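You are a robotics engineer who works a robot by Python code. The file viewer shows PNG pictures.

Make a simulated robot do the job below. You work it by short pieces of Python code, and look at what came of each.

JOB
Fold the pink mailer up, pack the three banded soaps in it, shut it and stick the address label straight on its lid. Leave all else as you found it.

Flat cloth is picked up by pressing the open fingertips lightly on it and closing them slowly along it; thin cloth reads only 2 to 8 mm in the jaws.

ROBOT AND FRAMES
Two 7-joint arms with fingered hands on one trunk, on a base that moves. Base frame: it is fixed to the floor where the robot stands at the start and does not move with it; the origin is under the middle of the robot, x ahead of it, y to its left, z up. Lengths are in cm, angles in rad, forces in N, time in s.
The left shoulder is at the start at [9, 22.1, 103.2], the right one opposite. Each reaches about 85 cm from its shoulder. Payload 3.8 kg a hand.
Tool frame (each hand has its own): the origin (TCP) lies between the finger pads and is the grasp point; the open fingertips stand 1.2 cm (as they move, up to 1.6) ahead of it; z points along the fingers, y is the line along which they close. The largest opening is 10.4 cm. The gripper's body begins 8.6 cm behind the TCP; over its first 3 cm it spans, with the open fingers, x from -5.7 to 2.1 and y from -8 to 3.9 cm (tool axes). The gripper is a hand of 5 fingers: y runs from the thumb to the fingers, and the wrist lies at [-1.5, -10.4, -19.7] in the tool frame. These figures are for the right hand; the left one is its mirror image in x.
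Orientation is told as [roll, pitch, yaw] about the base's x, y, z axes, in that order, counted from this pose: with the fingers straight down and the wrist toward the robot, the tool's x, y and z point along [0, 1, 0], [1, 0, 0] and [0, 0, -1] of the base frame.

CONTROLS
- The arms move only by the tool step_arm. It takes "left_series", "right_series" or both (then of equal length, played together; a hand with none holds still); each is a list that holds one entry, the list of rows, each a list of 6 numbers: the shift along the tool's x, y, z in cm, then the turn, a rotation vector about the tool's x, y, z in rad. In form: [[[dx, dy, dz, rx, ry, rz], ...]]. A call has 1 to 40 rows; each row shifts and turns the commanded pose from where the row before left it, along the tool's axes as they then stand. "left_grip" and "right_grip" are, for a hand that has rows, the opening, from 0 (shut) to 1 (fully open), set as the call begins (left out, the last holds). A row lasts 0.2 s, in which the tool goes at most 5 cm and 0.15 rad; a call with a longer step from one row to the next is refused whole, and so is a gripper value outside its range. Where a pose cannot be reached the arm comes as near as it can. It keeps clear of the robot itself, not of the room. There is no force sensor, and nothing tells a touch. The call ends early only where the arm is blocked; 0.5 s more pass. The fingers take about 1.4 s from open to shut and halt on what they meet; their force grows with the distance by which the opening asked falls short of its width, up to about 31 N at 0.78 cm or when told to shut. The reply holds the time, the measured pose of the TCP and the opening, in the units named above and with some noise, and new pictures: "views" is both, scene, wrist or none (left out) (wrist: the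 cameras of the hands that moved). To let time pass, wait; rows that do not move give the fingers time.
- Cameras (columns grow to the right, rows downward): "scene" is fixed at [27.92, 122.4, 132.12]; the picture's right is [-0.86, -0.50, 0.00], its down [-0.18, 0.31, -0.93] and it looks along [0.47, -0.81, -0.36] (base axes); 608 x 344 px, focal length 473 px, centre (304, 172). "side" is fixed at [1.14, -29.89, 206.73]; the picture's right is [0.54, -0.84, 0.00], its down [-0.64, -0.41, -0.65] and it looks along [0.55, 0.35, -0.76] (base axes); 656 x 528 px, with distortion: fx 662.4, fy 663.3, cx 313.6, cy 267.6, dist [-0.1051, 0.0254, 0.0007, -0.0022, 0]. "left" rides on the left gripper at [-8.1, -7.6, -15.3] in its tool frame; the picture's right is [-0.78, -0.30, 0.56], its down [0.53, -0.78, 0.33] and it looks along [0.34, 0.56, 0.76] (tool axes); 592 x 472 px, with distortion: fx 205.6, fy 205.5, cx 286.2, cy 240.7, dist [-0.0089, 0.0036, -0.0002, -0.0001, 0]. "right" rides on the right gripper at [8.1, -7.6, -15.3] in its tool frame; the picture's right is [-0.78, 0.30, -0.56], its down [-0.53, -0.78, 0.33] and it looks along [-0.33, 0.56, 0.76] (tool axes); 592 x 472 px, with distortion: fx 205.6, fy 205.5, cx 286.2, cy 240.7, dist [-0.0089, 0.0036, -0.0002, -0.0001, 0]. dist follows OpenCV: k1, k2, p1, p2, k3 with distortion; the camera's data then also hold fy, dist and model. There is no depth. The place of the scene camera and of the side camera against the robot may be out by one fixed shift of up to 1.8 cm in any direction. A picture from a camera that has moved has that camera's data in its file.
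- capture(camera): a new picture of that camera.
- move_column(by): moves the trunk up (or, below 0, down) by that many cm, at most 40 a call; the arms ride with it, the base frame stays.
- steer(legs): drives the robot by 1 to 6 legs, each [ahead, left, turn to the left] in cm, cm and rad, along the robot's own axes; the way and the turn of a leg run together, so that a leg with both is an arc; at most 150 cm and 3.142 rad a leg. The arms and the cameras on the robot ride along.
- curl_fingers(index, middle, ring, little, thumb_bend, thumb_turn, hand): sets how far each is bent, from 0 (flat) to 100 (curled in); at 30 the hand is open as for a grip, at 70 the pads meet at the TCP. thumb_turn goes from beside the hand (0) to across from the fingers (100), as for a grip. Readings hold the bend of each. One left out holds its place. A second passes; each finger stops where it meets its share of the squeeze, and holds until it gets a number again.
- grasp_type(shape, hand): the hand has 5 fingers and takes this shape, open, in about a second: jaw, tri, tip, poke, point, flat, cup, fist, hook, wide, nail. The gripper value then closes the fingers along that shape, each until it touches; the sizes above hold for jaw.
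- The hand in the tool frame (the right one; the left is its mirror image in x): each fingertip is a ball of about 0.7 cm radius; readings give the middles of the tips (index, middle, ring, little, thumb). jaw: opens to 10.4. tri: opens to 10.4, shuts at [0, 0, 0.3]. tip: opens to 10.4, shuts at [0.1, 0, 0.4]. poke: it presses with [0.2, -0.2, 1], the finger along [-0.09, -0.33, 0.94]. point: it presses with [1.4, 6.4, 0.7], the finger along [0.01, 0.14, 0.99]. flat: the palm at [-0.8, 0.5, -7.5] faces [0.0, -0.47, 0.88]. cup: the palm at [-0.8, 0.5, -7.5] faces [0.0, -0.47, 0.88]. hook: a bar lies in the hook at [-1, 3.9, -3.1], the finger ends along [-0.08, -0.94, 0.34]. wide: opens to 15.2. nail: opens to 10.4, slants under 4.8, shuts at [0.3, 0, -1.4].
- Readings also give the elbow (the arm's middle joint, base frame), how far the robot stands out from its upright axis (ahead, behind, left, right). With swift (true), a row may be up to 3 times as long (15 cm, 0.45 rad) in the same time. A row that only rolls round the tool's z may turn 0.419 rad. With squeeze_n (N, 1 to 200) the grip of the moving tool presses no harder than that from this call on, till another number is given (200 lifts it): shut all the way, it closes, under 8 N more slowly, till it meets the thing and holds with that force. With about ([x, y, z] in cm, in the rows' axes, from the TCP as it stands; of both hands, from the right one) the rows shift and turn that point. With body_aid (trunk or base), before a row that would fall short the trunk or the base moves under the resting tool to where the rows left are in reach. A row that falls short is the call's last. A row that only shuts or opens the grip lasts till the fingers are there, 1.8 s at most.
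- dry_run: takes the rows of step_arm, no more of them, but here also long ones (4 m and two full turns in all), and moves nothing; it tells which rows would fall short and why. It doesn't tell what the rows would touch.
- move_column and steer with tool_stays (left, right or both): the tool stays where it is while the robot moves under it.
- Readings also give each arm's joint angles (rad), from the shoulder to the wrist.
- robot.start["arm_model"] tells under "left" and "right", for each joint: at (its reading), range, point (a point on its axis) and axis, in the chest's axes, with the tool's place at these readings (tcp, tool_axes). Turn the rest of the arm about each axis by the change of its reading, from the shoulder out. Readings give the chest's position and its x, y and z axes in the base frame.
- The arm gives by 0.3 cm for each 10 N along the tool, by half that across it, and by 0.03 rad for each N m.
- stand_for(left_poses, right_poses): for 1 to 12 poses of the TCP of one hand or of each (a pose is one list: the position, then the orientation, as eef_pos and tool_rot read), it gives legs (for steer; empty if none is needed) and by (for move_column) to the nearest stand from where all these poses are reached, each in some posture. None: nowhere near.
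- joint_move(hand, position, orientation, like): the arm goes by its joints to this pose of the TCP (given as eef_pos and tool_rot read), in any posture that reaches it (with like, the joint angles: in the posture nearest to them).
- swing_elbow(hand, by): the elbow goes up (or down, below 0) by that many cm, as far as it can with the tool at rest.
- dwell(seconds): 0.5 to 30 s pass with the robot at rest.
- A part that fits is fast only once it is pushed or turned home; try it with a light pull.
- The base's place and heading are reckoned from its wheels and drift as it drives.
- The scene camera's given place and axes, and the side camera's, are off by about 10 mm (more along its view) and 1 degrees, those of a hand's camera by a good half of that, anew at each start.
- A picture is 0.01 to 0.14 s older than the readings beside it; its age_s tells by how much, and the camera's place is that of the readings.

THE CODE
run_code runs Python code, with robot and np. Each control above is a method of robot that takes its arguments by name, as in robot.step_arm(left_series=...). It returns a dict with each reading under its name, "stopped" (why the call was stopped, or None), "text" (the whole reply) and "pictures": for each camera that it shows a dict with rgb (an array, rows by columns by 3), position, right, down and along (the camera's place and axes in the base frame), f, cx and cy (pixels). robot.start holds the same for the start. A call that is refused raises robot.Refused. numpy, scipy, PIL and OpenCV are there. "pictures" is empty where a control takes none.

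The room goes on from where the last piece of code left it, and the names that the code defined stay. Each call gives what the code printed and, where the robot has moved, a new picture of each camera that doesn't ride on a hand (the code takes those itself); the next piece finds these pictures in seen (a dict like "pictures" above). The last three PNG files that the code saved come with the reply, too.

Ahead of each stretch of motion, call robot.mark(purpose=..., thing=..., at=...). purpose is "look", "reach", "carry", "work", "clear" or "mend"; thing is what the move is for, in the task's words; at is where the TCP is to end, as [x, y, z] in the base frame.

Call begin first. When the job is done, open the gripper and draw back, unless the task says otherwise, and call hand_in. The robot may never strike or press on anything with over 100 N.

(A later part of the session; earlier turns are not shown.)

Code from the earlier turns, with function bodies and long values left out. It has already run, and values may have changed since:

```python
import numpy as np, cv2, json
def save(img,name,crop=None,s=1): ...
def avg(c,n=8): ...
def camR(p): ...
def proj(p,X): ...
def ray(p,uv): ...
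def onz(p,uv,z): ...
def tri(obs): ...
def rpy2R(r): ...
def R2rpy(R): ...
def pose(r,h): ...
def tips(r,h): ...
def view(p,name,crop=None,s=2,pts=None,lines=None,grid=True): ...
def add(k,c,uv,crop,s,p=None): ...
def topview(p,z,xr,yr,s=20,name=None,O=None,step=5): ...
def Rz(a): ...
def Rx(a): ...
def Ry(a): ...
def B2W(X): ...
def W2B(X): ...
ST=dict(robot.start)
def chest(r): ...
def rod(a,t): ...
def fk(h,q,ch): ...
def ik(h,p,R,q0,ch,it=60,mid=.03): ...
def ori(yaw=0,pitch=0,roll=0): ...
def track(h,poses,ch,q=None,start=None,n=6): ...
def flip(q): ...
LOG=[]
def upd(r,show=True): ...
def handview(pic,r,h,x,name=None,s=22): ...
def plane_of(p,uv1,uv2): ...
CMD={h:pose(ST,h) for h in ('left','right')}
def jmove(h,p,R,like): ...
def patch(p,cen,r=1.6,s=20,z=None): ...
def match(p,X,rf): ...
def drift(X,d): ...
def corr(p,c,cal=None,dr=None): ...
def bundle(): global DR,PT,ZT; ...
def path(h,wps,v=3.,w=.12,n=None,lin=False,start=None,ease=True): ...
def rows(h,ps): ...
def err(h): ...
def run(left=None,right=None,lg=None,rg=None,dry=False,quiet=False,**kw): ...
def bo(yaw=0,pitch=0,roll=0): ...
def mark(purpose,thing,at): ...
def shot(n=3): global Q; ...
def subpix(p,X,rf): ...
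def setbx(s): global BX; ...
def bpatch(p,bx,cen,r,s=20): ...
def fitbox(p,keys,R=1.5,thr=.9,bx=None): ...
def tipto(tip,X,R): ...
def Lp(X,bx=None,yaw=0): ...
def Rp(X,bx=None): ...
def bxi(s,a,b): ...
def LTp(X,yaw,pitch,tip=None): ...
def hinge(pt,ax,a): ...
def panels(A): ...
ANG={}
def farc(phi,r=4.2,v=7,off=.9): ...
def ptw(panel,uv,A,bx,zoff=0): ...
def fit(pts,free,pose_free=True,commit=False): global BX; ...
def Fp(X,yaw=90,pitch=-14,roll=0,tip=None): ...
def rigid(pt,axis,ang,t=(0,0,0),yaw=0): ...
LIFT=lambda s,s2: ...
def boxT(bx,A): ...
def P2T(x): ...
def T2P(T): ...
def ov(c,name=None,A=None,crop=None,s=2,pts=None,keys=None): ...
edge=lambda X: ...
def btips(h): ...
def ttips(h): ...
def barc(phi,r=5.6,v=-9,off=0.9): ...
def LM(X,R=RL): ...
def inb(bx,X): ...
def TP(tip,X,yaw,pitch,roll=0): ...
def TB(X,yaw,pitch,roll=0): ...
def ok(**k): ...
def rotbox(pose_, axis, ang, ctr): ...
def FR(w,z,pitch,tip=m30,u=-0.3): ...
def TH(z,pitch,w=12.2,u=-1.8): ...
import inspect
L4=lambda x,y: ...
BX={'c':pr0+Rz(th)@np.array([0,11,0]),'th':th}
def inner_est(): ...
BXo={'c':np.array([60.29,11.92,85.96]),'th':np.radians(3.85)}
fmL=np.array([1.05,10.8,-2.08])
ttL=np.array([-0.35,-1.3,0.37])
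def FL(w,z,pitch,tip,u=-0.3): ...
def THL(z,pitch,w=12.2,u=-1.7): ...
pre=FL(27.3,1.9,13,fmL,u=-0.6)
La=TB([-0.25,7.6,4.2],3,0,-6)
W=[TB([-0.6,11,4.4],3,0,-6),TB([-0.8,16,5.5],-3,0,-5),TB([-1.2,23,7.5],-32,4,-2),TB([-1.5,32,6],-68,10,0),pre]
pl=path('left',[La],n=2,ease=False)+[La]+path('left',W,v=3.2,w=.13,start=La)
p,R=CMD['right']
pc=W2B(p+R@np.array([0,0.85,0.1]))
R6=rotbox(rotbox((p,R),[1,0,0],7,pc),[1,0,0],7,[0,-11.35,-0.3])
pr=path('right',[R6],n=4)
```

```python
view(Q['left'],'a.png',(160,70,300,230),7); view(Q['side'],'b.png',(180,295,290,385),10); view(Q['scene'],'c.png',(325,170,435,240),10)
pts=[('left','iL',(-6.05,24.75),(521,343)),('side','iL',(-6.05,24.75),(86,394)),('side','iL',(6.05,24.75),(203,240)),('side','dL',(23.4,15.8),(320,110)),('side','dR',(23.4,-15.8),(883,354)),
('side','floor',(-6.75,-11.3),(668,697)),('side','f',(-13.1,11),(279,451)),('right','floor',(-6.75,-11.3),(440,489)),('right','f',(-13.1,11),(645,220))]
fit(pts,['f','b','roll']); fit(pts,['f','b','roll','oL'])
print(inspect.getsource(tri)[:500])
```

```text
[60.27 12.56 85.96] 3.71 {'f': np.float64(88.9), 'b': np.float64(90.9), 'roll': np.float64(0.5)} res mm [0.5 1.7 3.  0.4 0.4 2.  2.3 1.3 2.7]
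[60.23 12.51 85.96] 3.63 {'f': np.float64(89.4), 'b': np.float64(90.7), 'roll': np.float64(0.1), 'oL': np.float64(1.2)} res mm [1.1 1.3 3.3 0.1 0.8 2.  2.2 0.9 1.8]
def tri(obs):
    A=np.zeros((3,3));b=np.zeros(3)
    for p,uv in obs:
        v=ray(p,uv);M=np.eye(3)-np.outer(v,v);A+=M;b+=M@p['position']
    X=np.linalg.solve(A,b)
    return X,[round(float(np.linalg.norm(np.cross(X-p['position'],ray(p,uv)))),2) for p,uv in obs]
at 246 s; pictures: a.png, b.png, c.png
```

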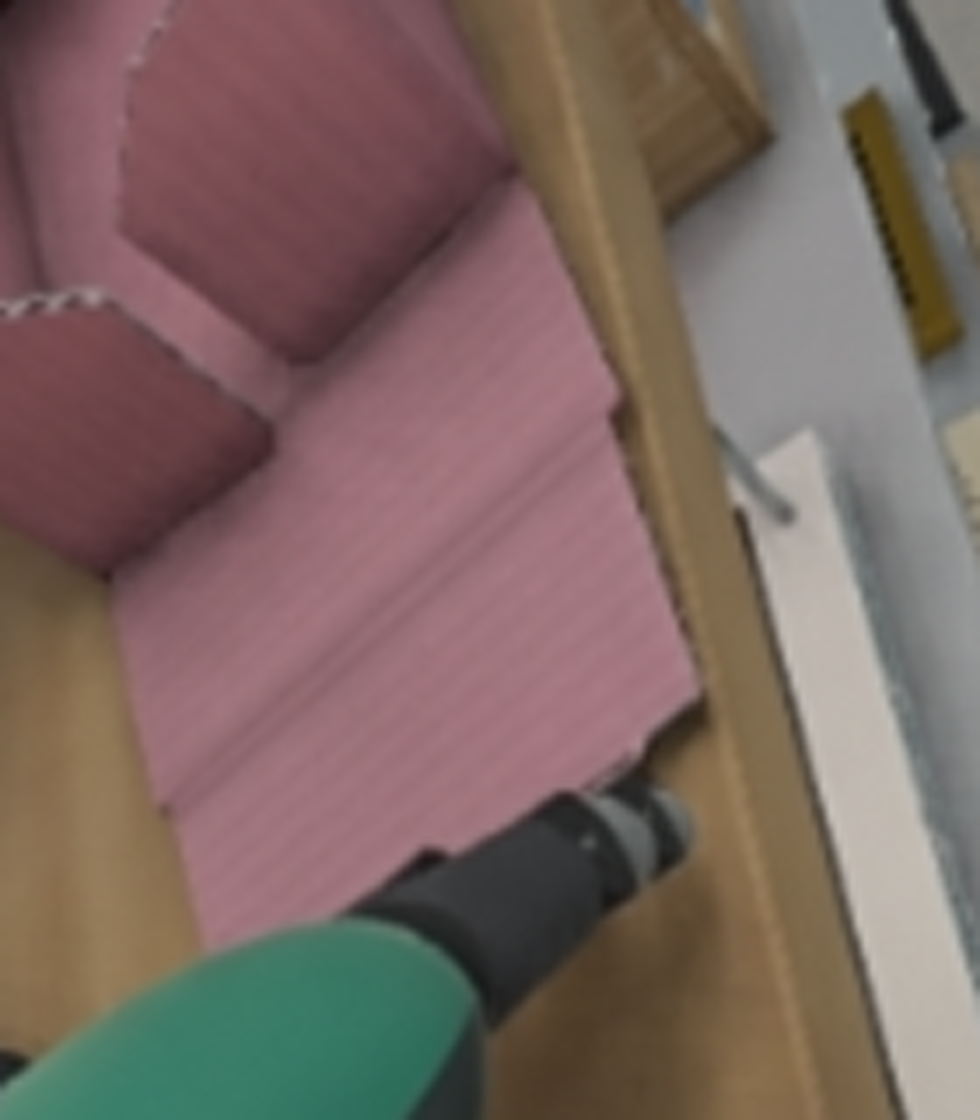

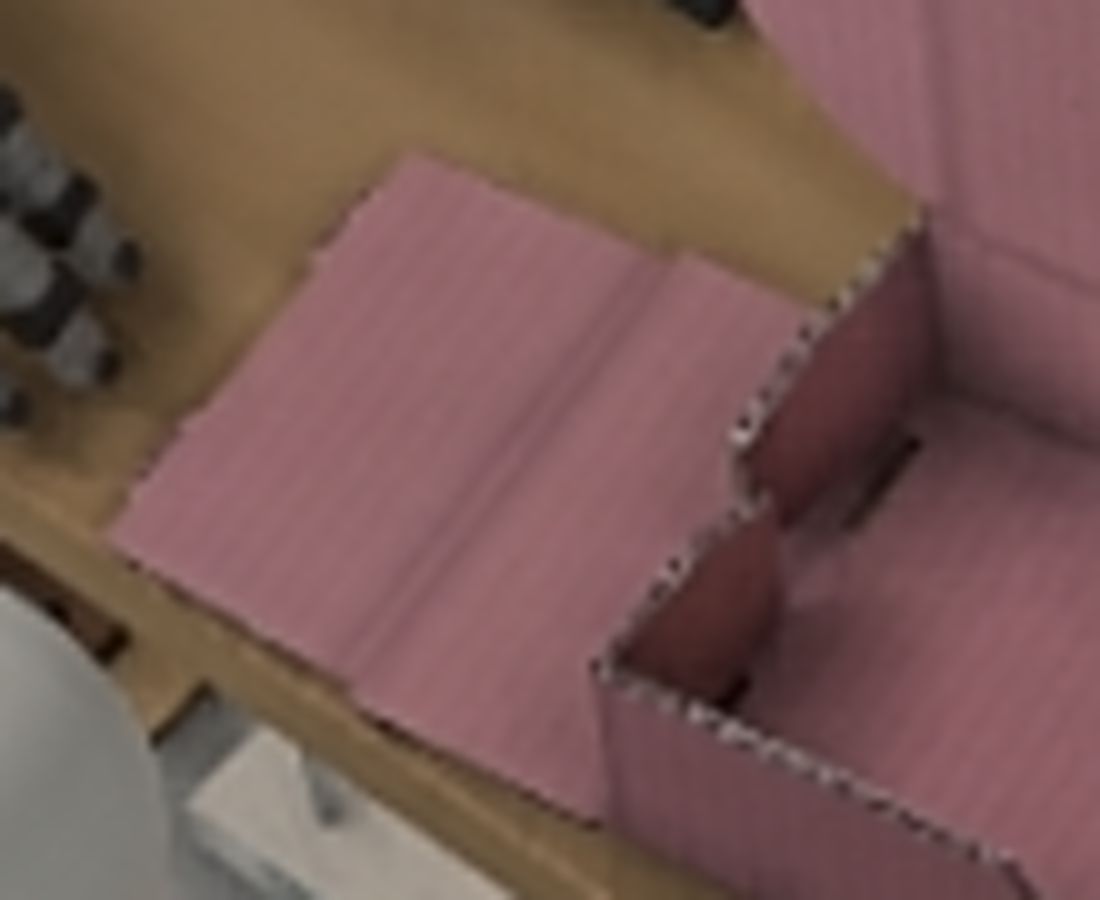

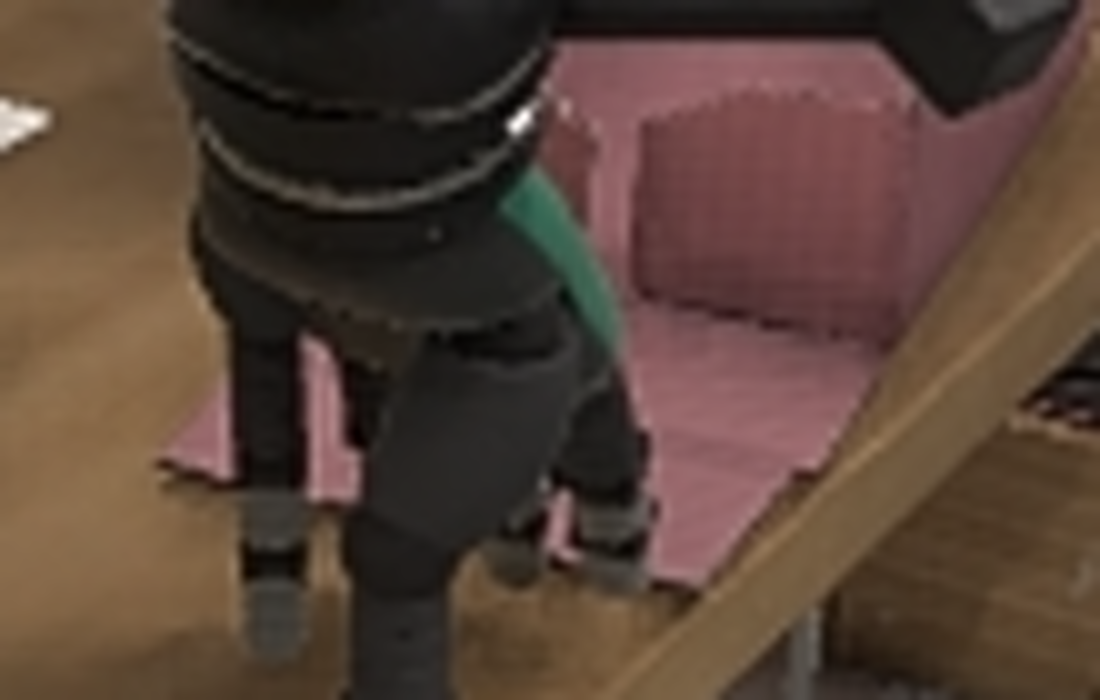

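```python
fit(pts,['f','b'],commit=True)
p,R=CMD['right']; pc=W2B(p+R@np.array([0,0.85,0.1])); print(pc)
R7=rotbox((p+Rz(BX['th'])@np.array([0,-0.3,-0.1]),R),[1,0,0],15,pc+np.array([0,-0.3,-0.1]))
pr=path('right',[R7],n=4)
if ok(right=pr):
    mark('work','pink mailer: tip the box to raise the left side panel',R7[0])
    run(right=pr)
    shot(); ov('left','a.png'); ov('side','b.png'); ov('right','c.png')
    print(btips('right').round(2))
```

```text
[60.27 12.5  85.96] 3.53 {'f': np.float64(88.9), 'b': np.float64(90.9)} res mm [0.9 2.4 4.3 0.1 0.8 1.8 2.2 1.  1.7]
[ -1.02 -11.21   3.16]
every row is in reach
right fingertips at the last pose, as now bent (base frame): [[59.3, 2.0, 89.2], [61.0, 2.0, 89.3], [62.6, 2.2, 89.6], [64.0, 2.2, 90.7], [60.0, 0.2, 88.9]]
right t 247.3 box [ -0.89 -12.23   3.23] err [0.07 0.13 0.32] [ 0.27  0.06 -0.1 ] gap 1.58 bend [62.0, 64.0, 64.0, 62.0, 74.0, 100.0]
["right joints allow a turn about the tool's z of: [0.873, -1.745]"]
[[ -1.59 -10.4    3.41]
 [  0.25 -10.39   3.7 ]
 [  1.76 -10.5    3.93]
 [  3.17 -10.49   5.01]
 [ -1.06 -12.14   3.26]]
at 247 s; pictures: scene, side, a.png, b.png, c.png
```

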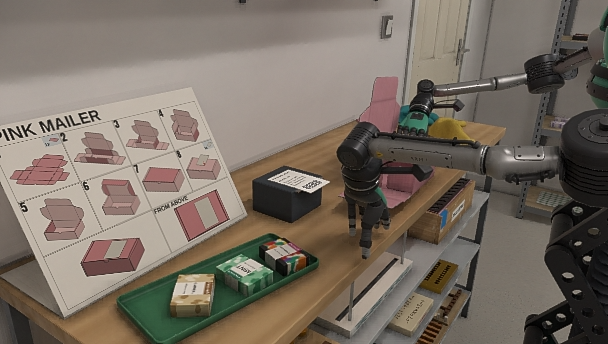

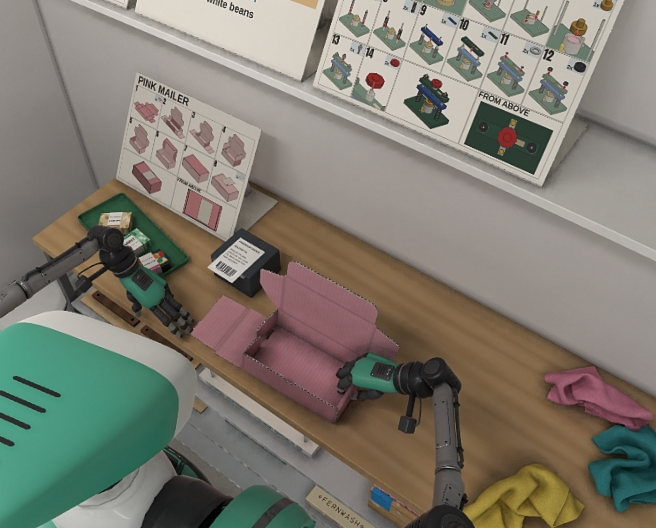

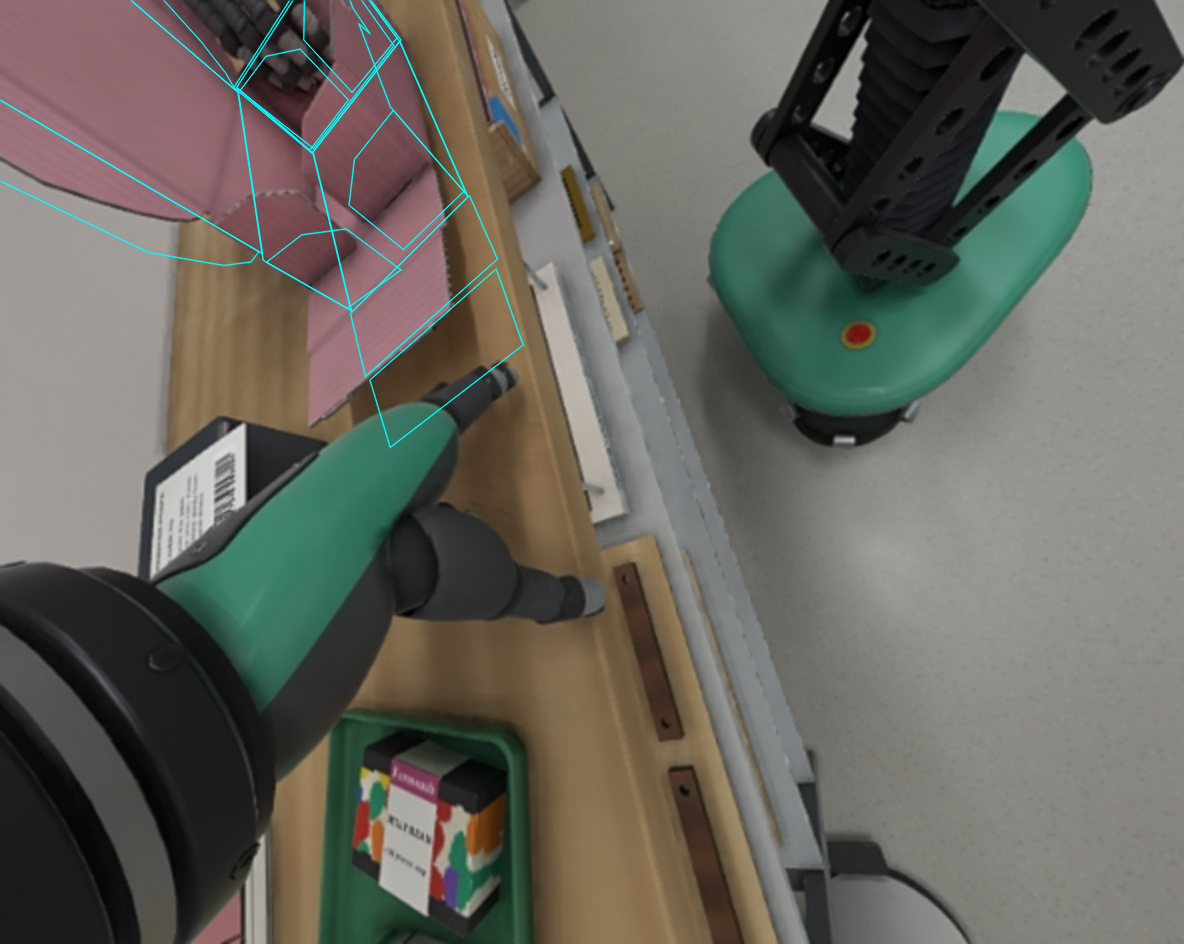

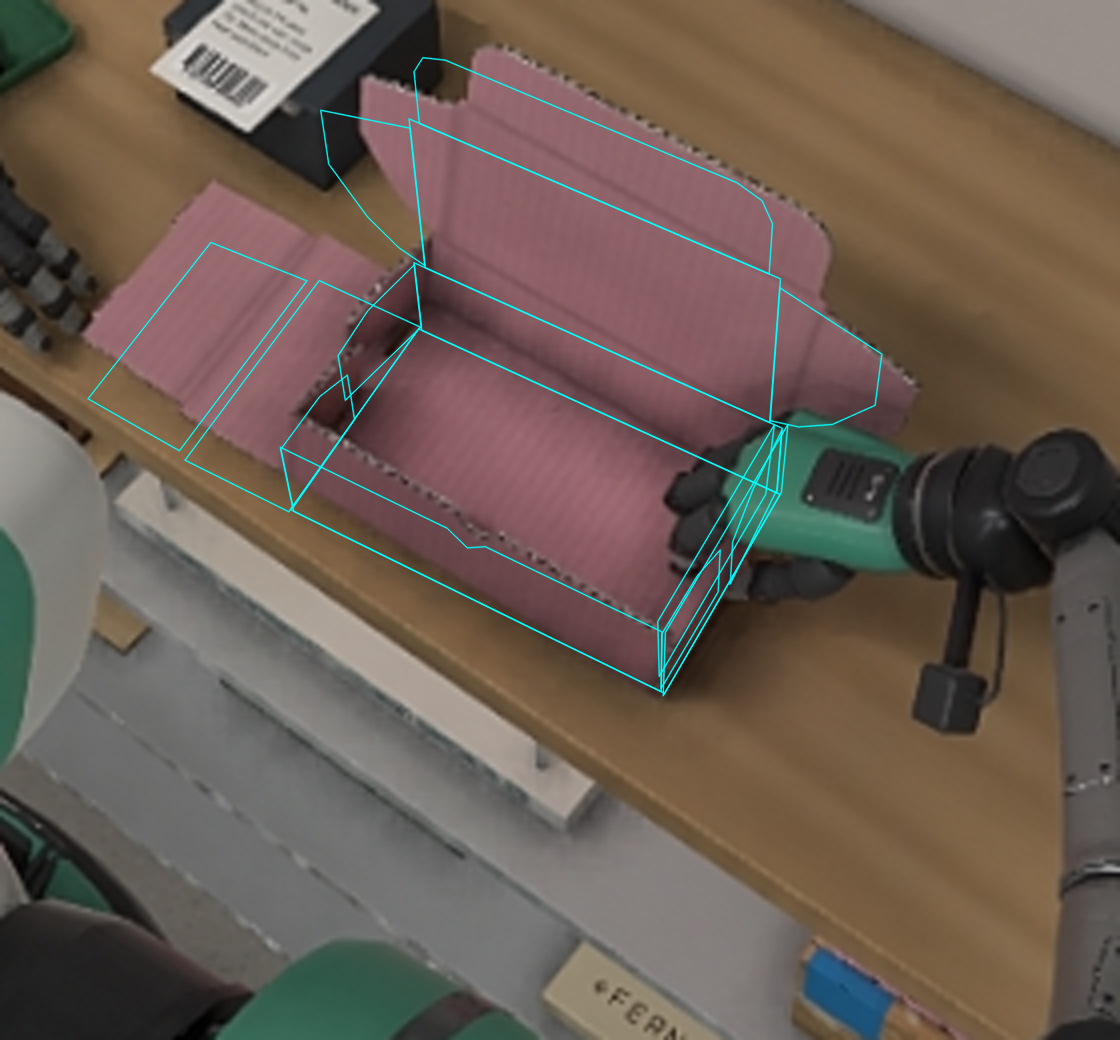

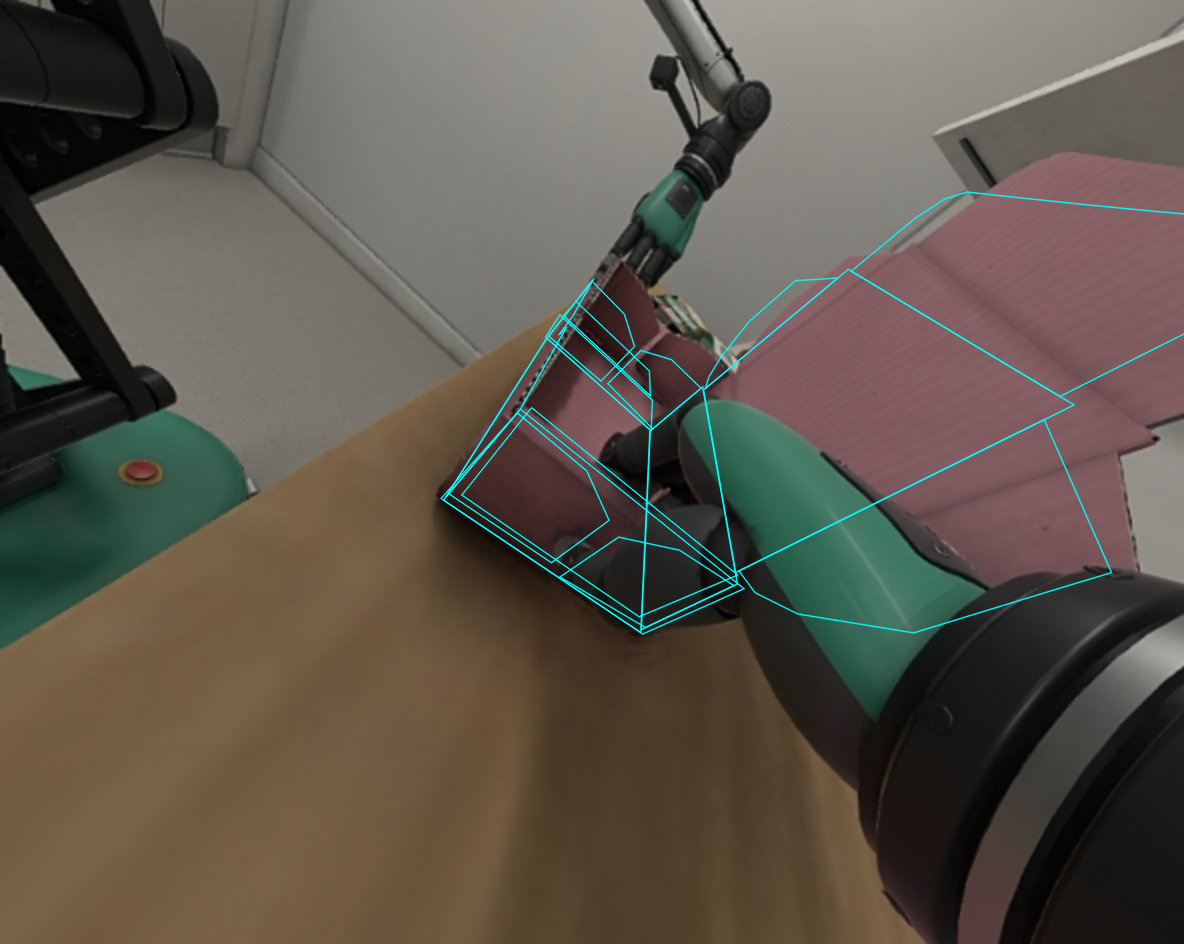

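```python
pts=[('left','iL',(-6.05,24.75),(450,307)),('left','iL',(6.05,24.75),(309,425)),('side','iL',(-6.05,24.75),(84,338)),('side','iL',(6.05,24.75),(214,181)),('side','dL',(23.4,15.8),(364,75)),('side','dR',(23.4,-15.8),(920,385)),
('side','floor',(-6.75,-11.3),(660,692)),('side','f',(-13.1,11),(296,415)),('right','floor',(-6.75,-11.3),(438,496)),('right','f',(-13.1,11),(617,256)),('left','floor',(-6.75,11.2),(433,164))]
fit(pts,['f','b','roll','dz','oL'],commit=True)
print([W2B(ptw('iL',uv,ANG,BX)).round(2) for uv in [(-6.05,24.75),(6.05,24.75)]], W2B(ptw('floor',(0,-11.3),ANG,BX)))
print(btips('left').round(2),ST['left_bend'],ttips('left').round(2))
for r in LOG[-4:]: print(r['time'],r['left_bend'],r['left_fingertips'][4])
```

```text
[60.43 12.44 85.96] 2.14 {'f': np.float64(89.7), 'b': np.float64(90.5), 'roll': np.float64(7.5), 'dz': np.float64(1.5), 'oL': np.float64(1.6)} res mm [1.2 1.4 0.4 0.5 1.4 1.1 2.2 1.  0.6 4.  1. ]
[array([-6.05, 24.47,  5.22]), array([ 6.05, 24.47,  5.22])] [  0.   -11.22   0.16]
[[-6.21 28.03  2.68]
 [-3.74 27.46  1.78]
 [-1.64 28.33  2.45]
 [-1.12 34.35  2.65]
 [-6.13 40.05  2.37]] [0.0, 0.0, 0.0, 47.0, 80.0, 100.0] [[-1.26  9.7  -2.57]
 [ 1.15 10.66 -1.87]
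 [ 3.32  9.83 -2.36]
 [ 4.32  3.98 -1.2 ]
 [-0.2  -1.89  0.46]]
243.5 [48.0, 48.0, 47.0, 48.0, 49.0, 100.0] [0.03, -3.57, 0.3]
244.7 [11.0, 12.0, 9.0, 47.0, 67.0, 100.0] [-0.03, -1.17, 0.33]
246.0 [0.0, 0.0, 0.0, 47.0, 38.0, 100.0] [-0.22, -1.11, 0.26]
247.3 [0.0, 0.0, 0.0, 47.0, 80.0, 100.0] [-0.2, -1.89, 0.46]
at 247 s; pictures: none, as the robot has not moved
```

```python
fmL=np.array([1.15,10.66,-1.87])
L10=FL(22.2,1.35,13,fmL,u=-0.3)
pl=path('left',[FL(25.6,1.4,13,fmL,u=-1.2),L10],n=4)
wm=np.array([-1.15,8.28,-1.3])
R8=TP(wm,[0,-2.0,3.0],90,18,0); print(W2B(R8[0]))
pr=[CMD['right']]*3+path('right',[R8],n=6)
if ok(left=pl) and ok(right=pr):
    mark('reach','pink mailer: left side panel',L10[0])
    run(left=pl)
    mark('reach','pink mailer: hold the floor down',R8[0])
    run(right=pr,rg=1.0)
    shot(); ov('left','a.png'); ov('side','b.png'); ov('right','c.png')
    print(btips('left').round(2),btips('right').round(2))
```

```text
[ -1.15 -10.28   4.32]
every row is in reach
left fingertips at the last pose, as now bent (base frame): [[56.9, 35.4, 88.1], [59.2, 34.7, 87.3], [61.4, 35.5, 88.0], [62.1, 41.4, 88.1], [57.4, 47.5, 87.8]]
every row is in reach
right fingertips at the last pose, as now bent (base frame): [[59.0, 3.9, 89.5], [60.8, 4.0, 89.7], [62.4, 4.0, 89.9], [63.8, 4.6, 90.9], [59.5, 2.3, 90.3]]
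left t 248.5 box [-1.56 33.03  1.98] err [-0.12  0.02  0.05] [0.17 0.29 0.15] gap 11.07 bend [0.0, 0.0, 0.0, 47.0, 33.0, 100.0]
["left joints allow a turn about the tool's z of: [1.92, -5.061]"]
right t 253.3 box [ -1.25 -10.05   4.28] err [-0.11  0.22 -0.04] [-0.06  0.38 -0.01] gap 15.21 bend [14.0, 16.0, 13.0, 0.0, 0.0, 100.0]
["right joints allow a turn about the tool's z of: [3.84, -1.222]"]
[[-2.47 23.05  2.27]
 [-0.21 22.31  1.4 ]
 [ 1.96 23.02  2.06]
 [ 2.94 28.98  2.24]
 [-1.19 35.75  1.95]] [[ -1.93  -1.83   3.2 ]
 [ -0.2   -1.78   2.94]
 [  1.51  -1.53   3.22]
 [  3.37  -1.41   5.49]
 [ -1.27 -17.61   8.28]]
at 253 s; pictures: scene, side, a.png, b.png, c.png
```

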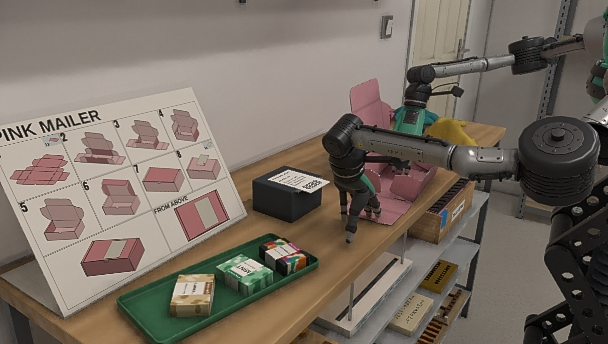

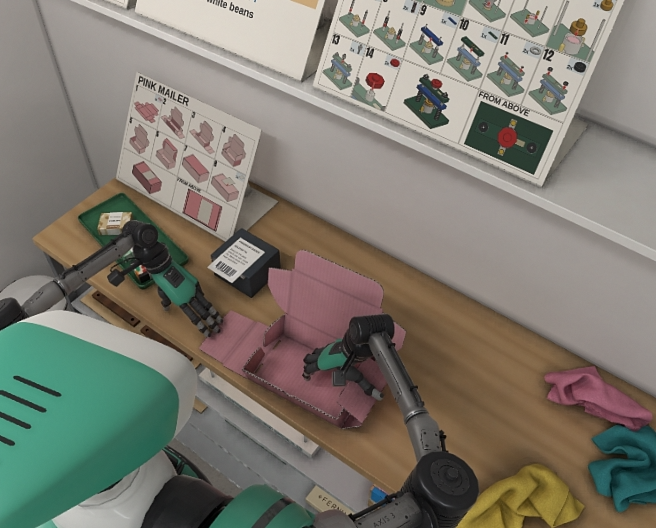

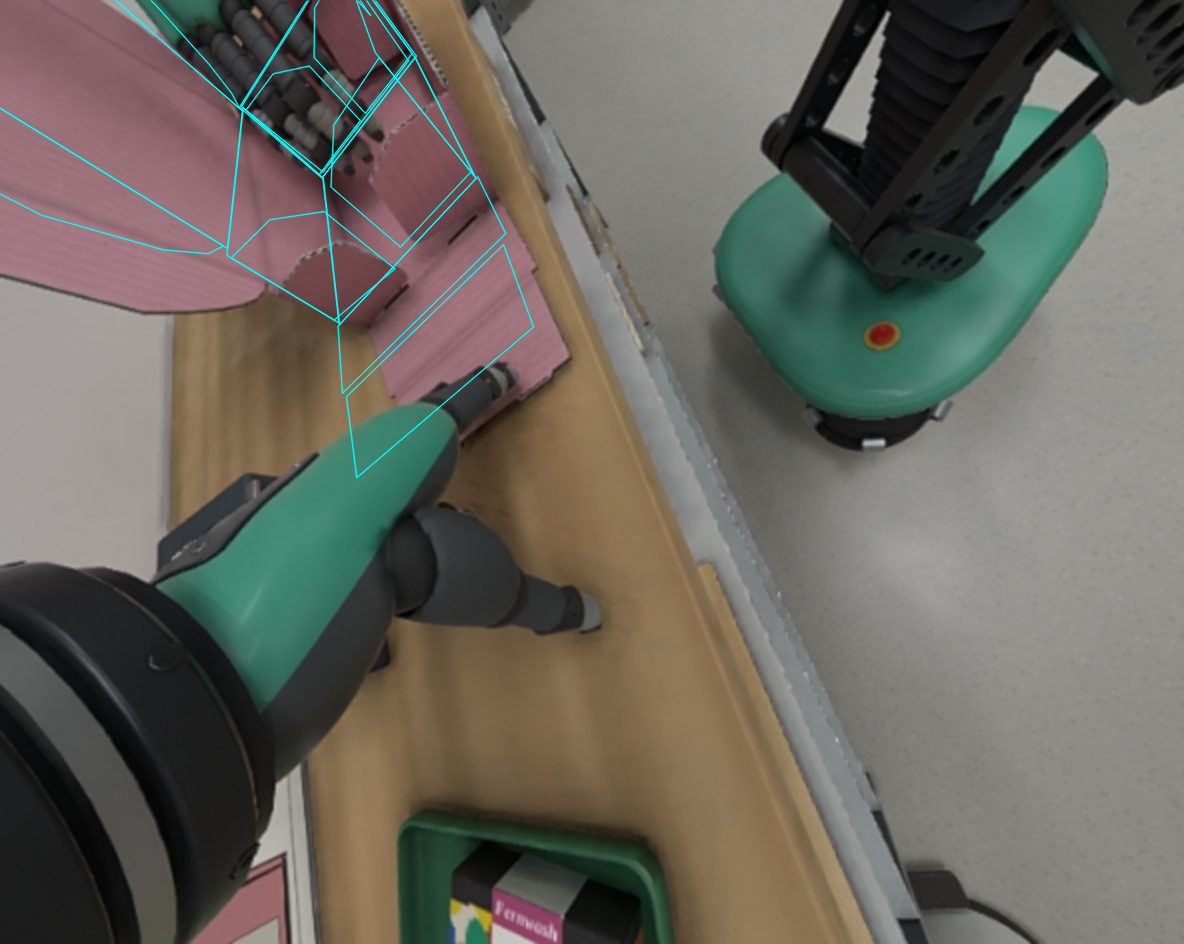

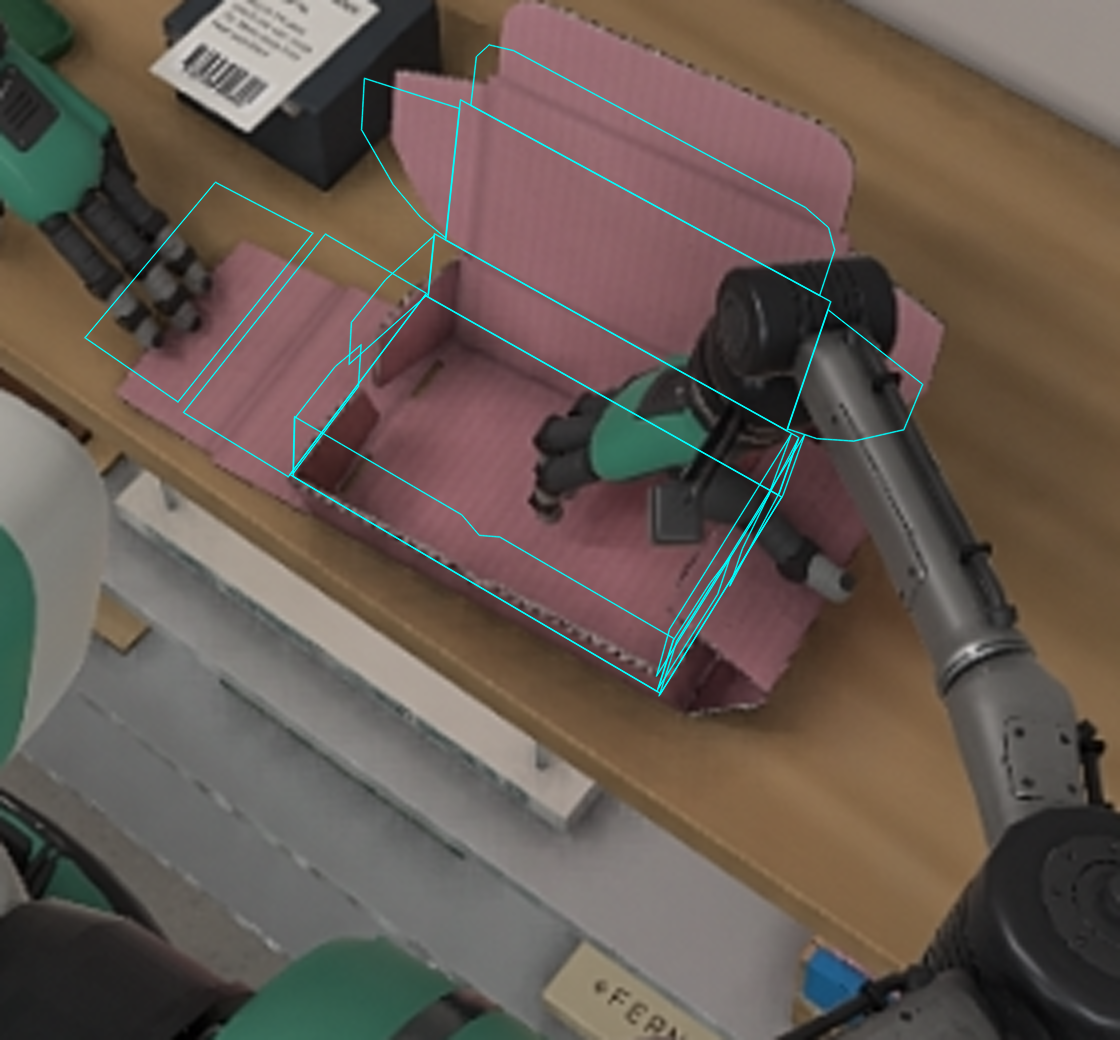

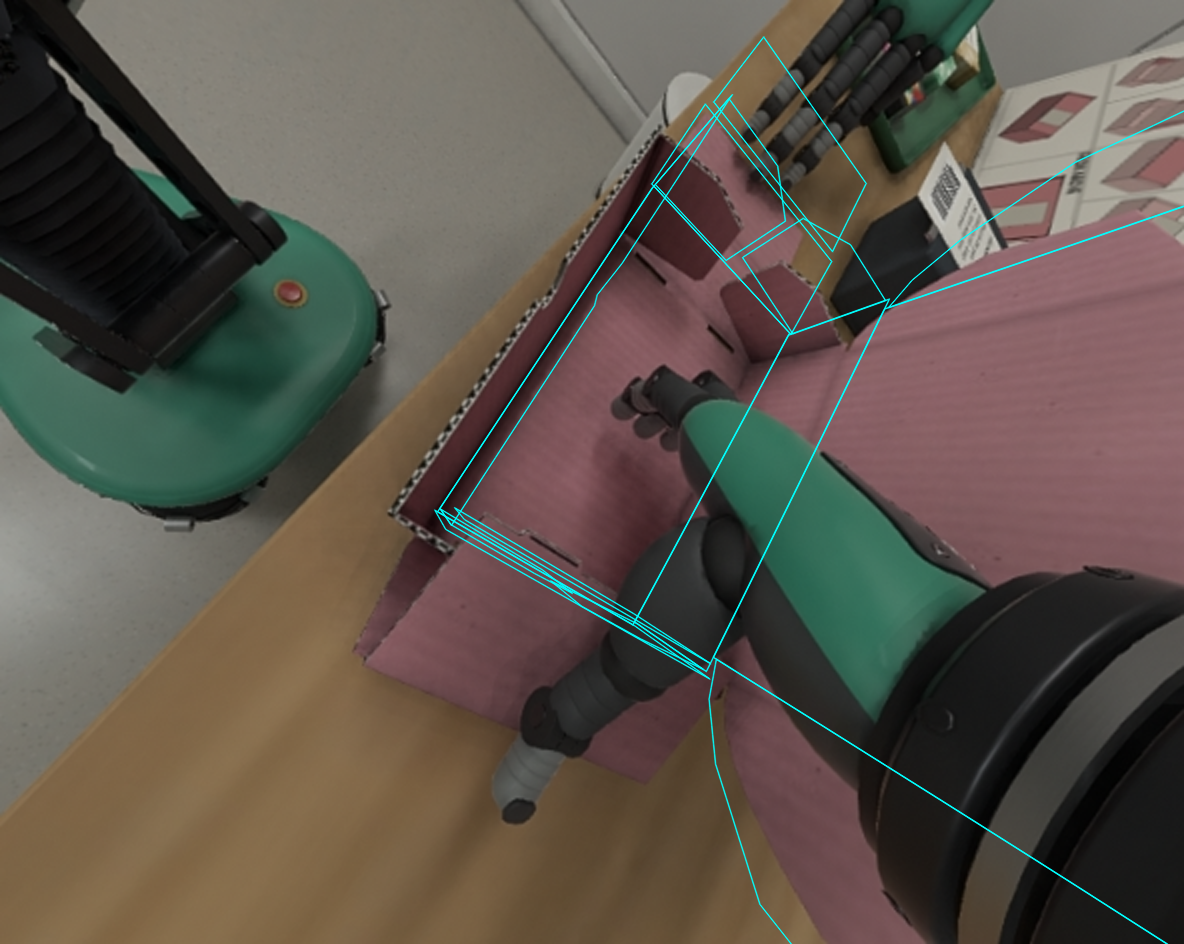

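```python
shot(6)
view(Q['right'],'a.png',(165,220,345,400),6)
view(Q['side'],'b.png',(310,340,410,440),10)
view(Q['scene'],'c.png',(365,130,465,230),10)
for r in LOG:
    if r.get('time') in (151.0,152.0,181.6,199.9,233.4): print(r['time'],r['left_finger_gap'],r['left_fingertips'],r['left_shape'])
```

```text
152.0 0.01 [[-0.69, 1.14, 0.5], [0.96, 0.68, 0.35], [2.72, 0.62, 0.0], [4.21, 0.39, -1.17], [-0.11, -0.27, 0.2]] jaw
181.6 0.01 [[-0.69, 1.14, 0.5], [1.1, 0.78, 0.3], [2.87, 0.51, -0.04], [4.22, 0.53, -1.16], [0.04, -0.22, 0.17]] jaw
199.9 0.01 [[-0.63, 0.88, 0.38], [1.15, 0.85, 0.35], [2.8, 0.54, 0.02], [4.22, 0.53, -1.16], [-0.05, -0.29, 0.18]] jaw
233.4 11.45 [[-0.43, 5.55, 0.34], [1.13, 6.86, -0.08], [2.77, 5.66, 0.04], [4.29, 5.49, -1.76], [0.16, -6.71, -0.21]] wide
at 253 s; pictures: a.png, b.png, c.png
```

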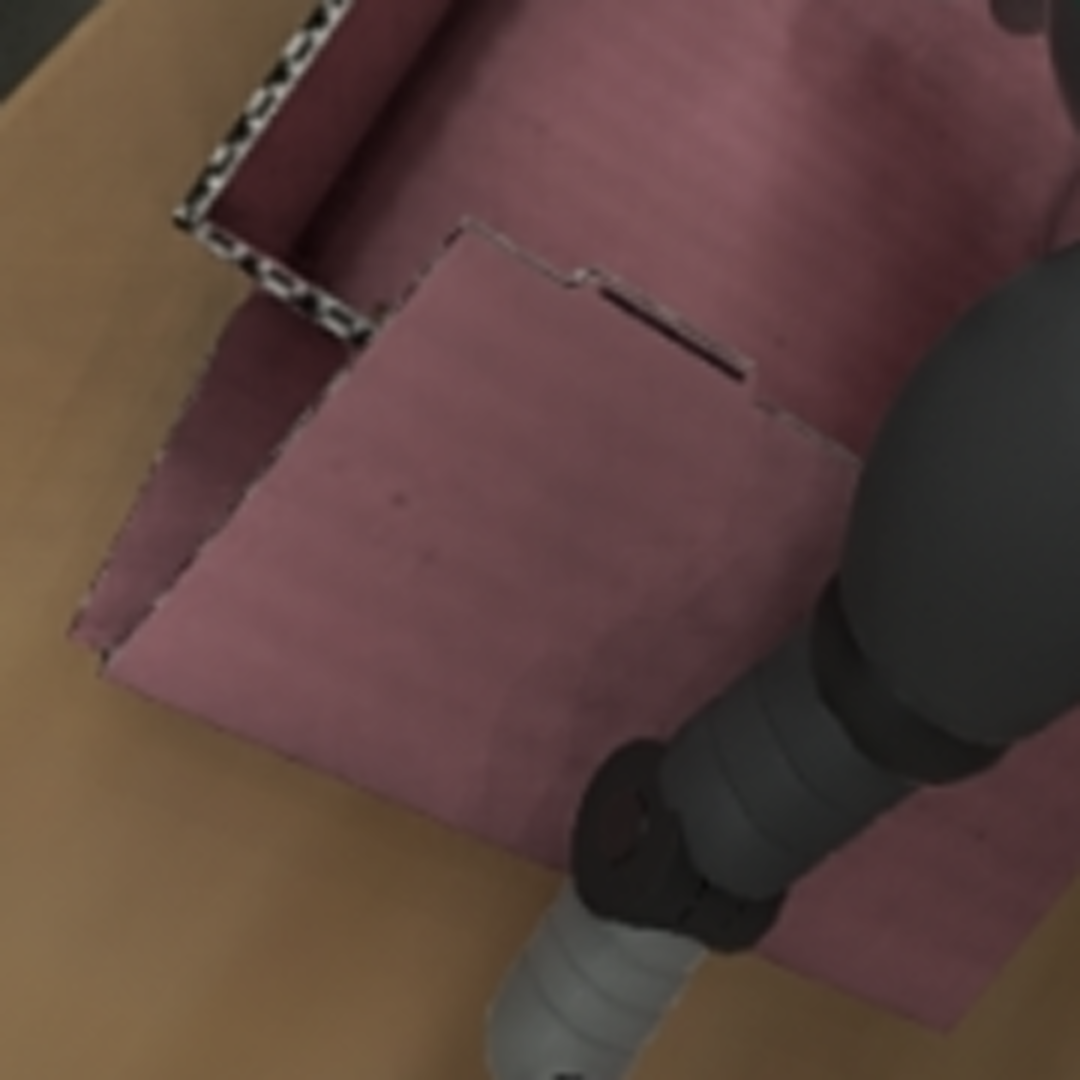

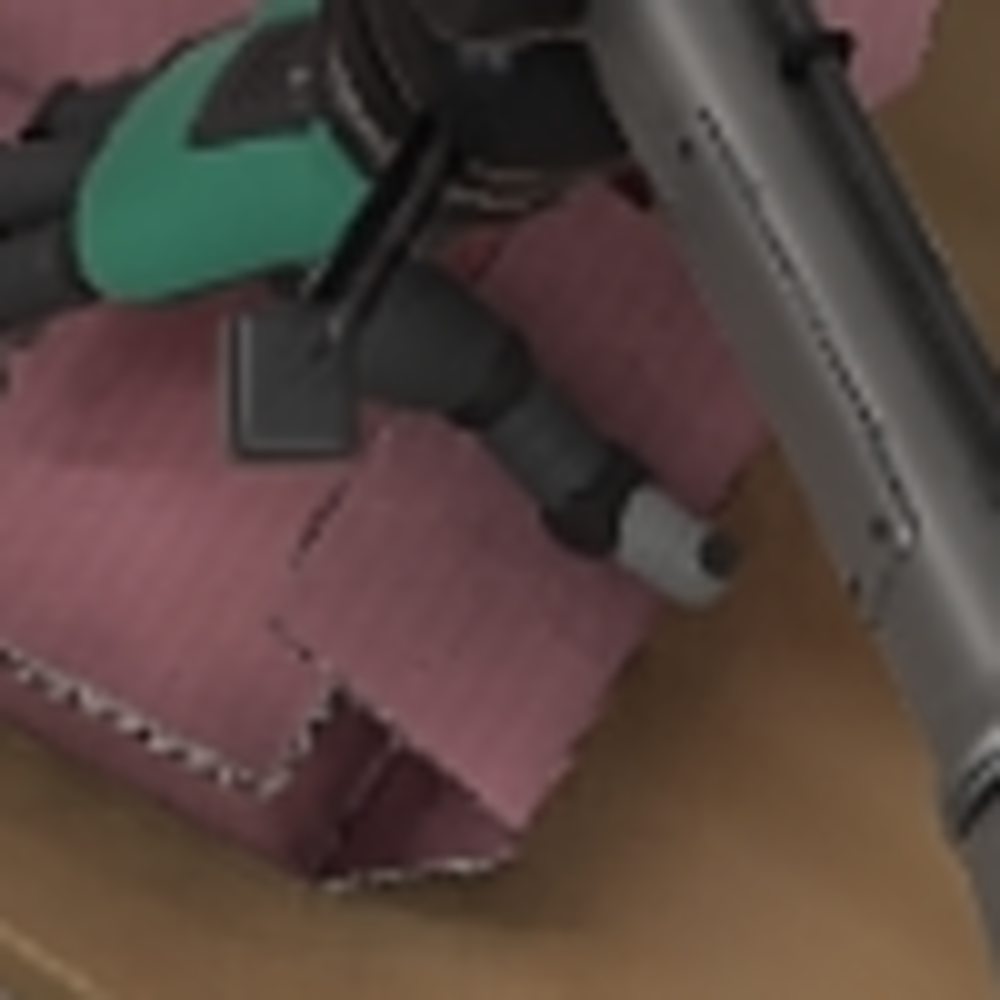

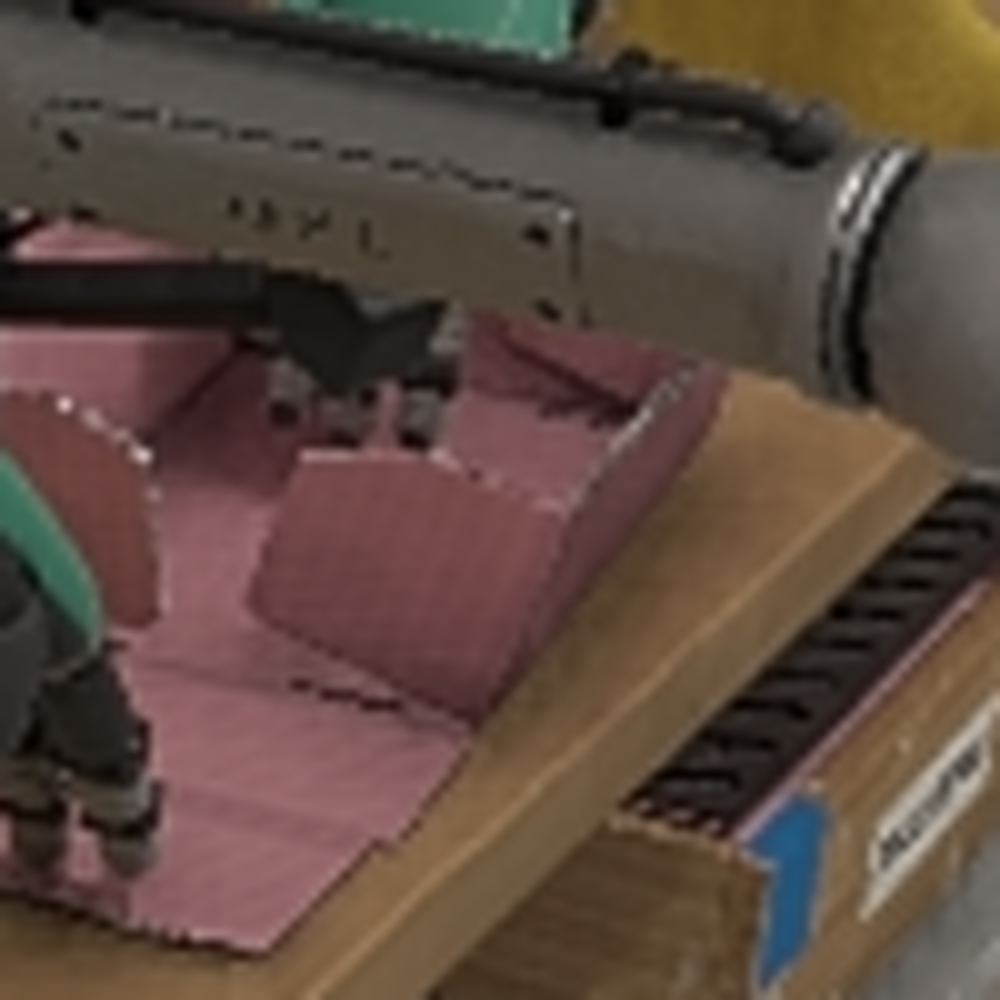

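```python
def cam_at(r,h):
    p0,R0_=pose(ST,h); p1,R1_=pose(r,h); q=dict(Q[h]); M=R1_@R0_.T
    q['position']=p1+M@(Q[h]['position']-p0)
    for k in ('right','down','along'): q[k]=M@Q[h][k]
    return q
byT={r.get('time'):r for r in LOG}
bx1={'c':np.array([59.53,12.44,85.96]),'th':np.radians(6.74)}
toB=lambda X,b:Rz(b['th']).T@(X-b['c'])
q=cam_at(byT[233.4],'left')
for nm,px in [('stripe back',(385,452)),('stripe front',(610,597)),('inner corner',(290,335)),('tab root',(380,412)),('wall/floor',(100,425))]:
    uv=(472+px[0]/9,90+px[1]/9)
    print(nm,[toB(onz(q,uv,85.96+z),bx1).round(2) for z in (0.3,0.5,0.8)])
q=cam_at(byT[239.2],'left')
for px in [(1008,432),(1085,495),(535,547),(655,420)]:
    print(px,[toB(onz(q,(px[0]/2,px[1]/2),85.96+z),bx1).round(2) for z in (0.3,0.5,0.8)])
R6_=lambda x,y:(2*(165+x/6),2*(220+y/6)); S10=lambda x,y:(4*(310+x/10-170),4*(340+y/10-250))
ANG.update(roll=0,dz=0,oL=0,oR=45,iR=115,f=76,b=76)
pts=[('right','iR',(-6.05,-24.75),R6_(465,222)),('right','iR',(-6.4,-18.45),R6_(105,672)),('right','iR',(6.4,-18.45),R6_(948,1032)),('right','oR',(-6.75,-17.85),R6_(70,635)),('right','f',(-13.1,-11),R6_(185,217)),
('right','floor',(-3.5,10.67),(650,268)),('right','floor',(3.5,10.67),(721,339)),('right','f',(-13.1,11),(667,137)),
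('side','iR',(-6.05,-24.75),S10(272,625)),('side','oR',(-6.75,-17.85),S10(518,855)),('side','floor',(-6.75,-11.3),S10(320,888)),('side','f',(-13.1,-11),S10(262,795)),
('side','iL',(-6.05,24.75),(117,394)),('side','iL',(6.05,24.75),(245,241)),('side','dL',(23.4,15.8),(396,71)),('side','dR',(23.4,-15.8),(943,329)),('side','floor',(3.5,10.67),(428,378)),
('left','iL',(-6.05,24.75),(570,355)),('left','floor',(-3.5,10.67),(461,230)),('left','ebL',(6.95,17.2),(408,273))]
fit(pts,['f','b','oR','iR','ebL'],commit=True)
ov('side','a.png'); ov('right','b.png'); print(btips('left').round(2),btips('right').round(2))
```

```text
stripe back [array([  4.64, -10.3 ,   0.3 ]), array([  4.54, -10.12,   0.5 ]), array([ 4.38, -9.86,  0.8 ])]
stripe front [array([  2.19, -10.23,   0.3 ]), array([  2.11, -10.06,   0.5 ]), array([ 1.99, -9.8 ,  0.8 ])]
inner corner [array([  6.38, -10.79,   0.3 ]), array([  6.26, -10.61,   0.5 ]), array([  6.08, -10.34,   0.8 ])]
tab root [array([  5.07, -10.6 ,   0.3 ]), array([  4.96, -10.42,   0.5 ]), array([  4.8 , -10.15,   0.8 ])]
wall/floor [array([ 6.52, -9.03,  0.3 ]), array([ 6.4 , -8.87,  0.5 ]), array([ 6.22, -8.63,  0.8 ])]
(1008, 432) [array([ -2.09, -10.23,   0.3 ]), array([ -2.15, -10.12,   0.5 ]), array([-2.24, -9.95,  0.8 ])]
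(1085, 495) [array([ -5.15, -10.39,   0.3 ]), array([ -5.18, -10.28,   0.5 ]), array([ -5.23, -10.11,   0.8 ])]
(535, 547) [array([ 2.33, 10.98,  0.3 ]), array([ 2.22, 10.88,  0.5 ]), array([ 2.07, 10.72,  0.8 ])]
(655, 420) [array([6.41, 1.65, 0.3 ]), array([6.26, 1.64, 0.5 ]), array([6.04, 1.63, 0.8 ])]
[60.51 10.91 85.96] 1.5 {'f': np.float64(75.3), 'b': np.float64(78.9), 'oR': np.float64(48.9), 'iR': np.float64(107.7), 'ebL': np.float64(80.7)} res mm [0.6 1.6 2.4 1.  1.5 3.6 2.4 4.3 1.  1.6 1.8 2.  1.2 1.  0.9 1.2 0.6 2.9 1.9 0.4]
[[-2.76 24.55  2.27]
 [-0.49 23.83  1.4 ]
 [ 1.67 24.56  2.06]
 [ 2.58 30.54  2.24]
 [-1.62 37.26  1.95]] [[ -1.94  -0.32   3.2 ]
 [ -0.21  -0.25   2.94]
 [  1.5    0.01   3.22]
 [  3.35   0.15   5.49]
 [ -1.1  -16.1    8.28]]
at 253 s; pictures: a.png, b.png
```

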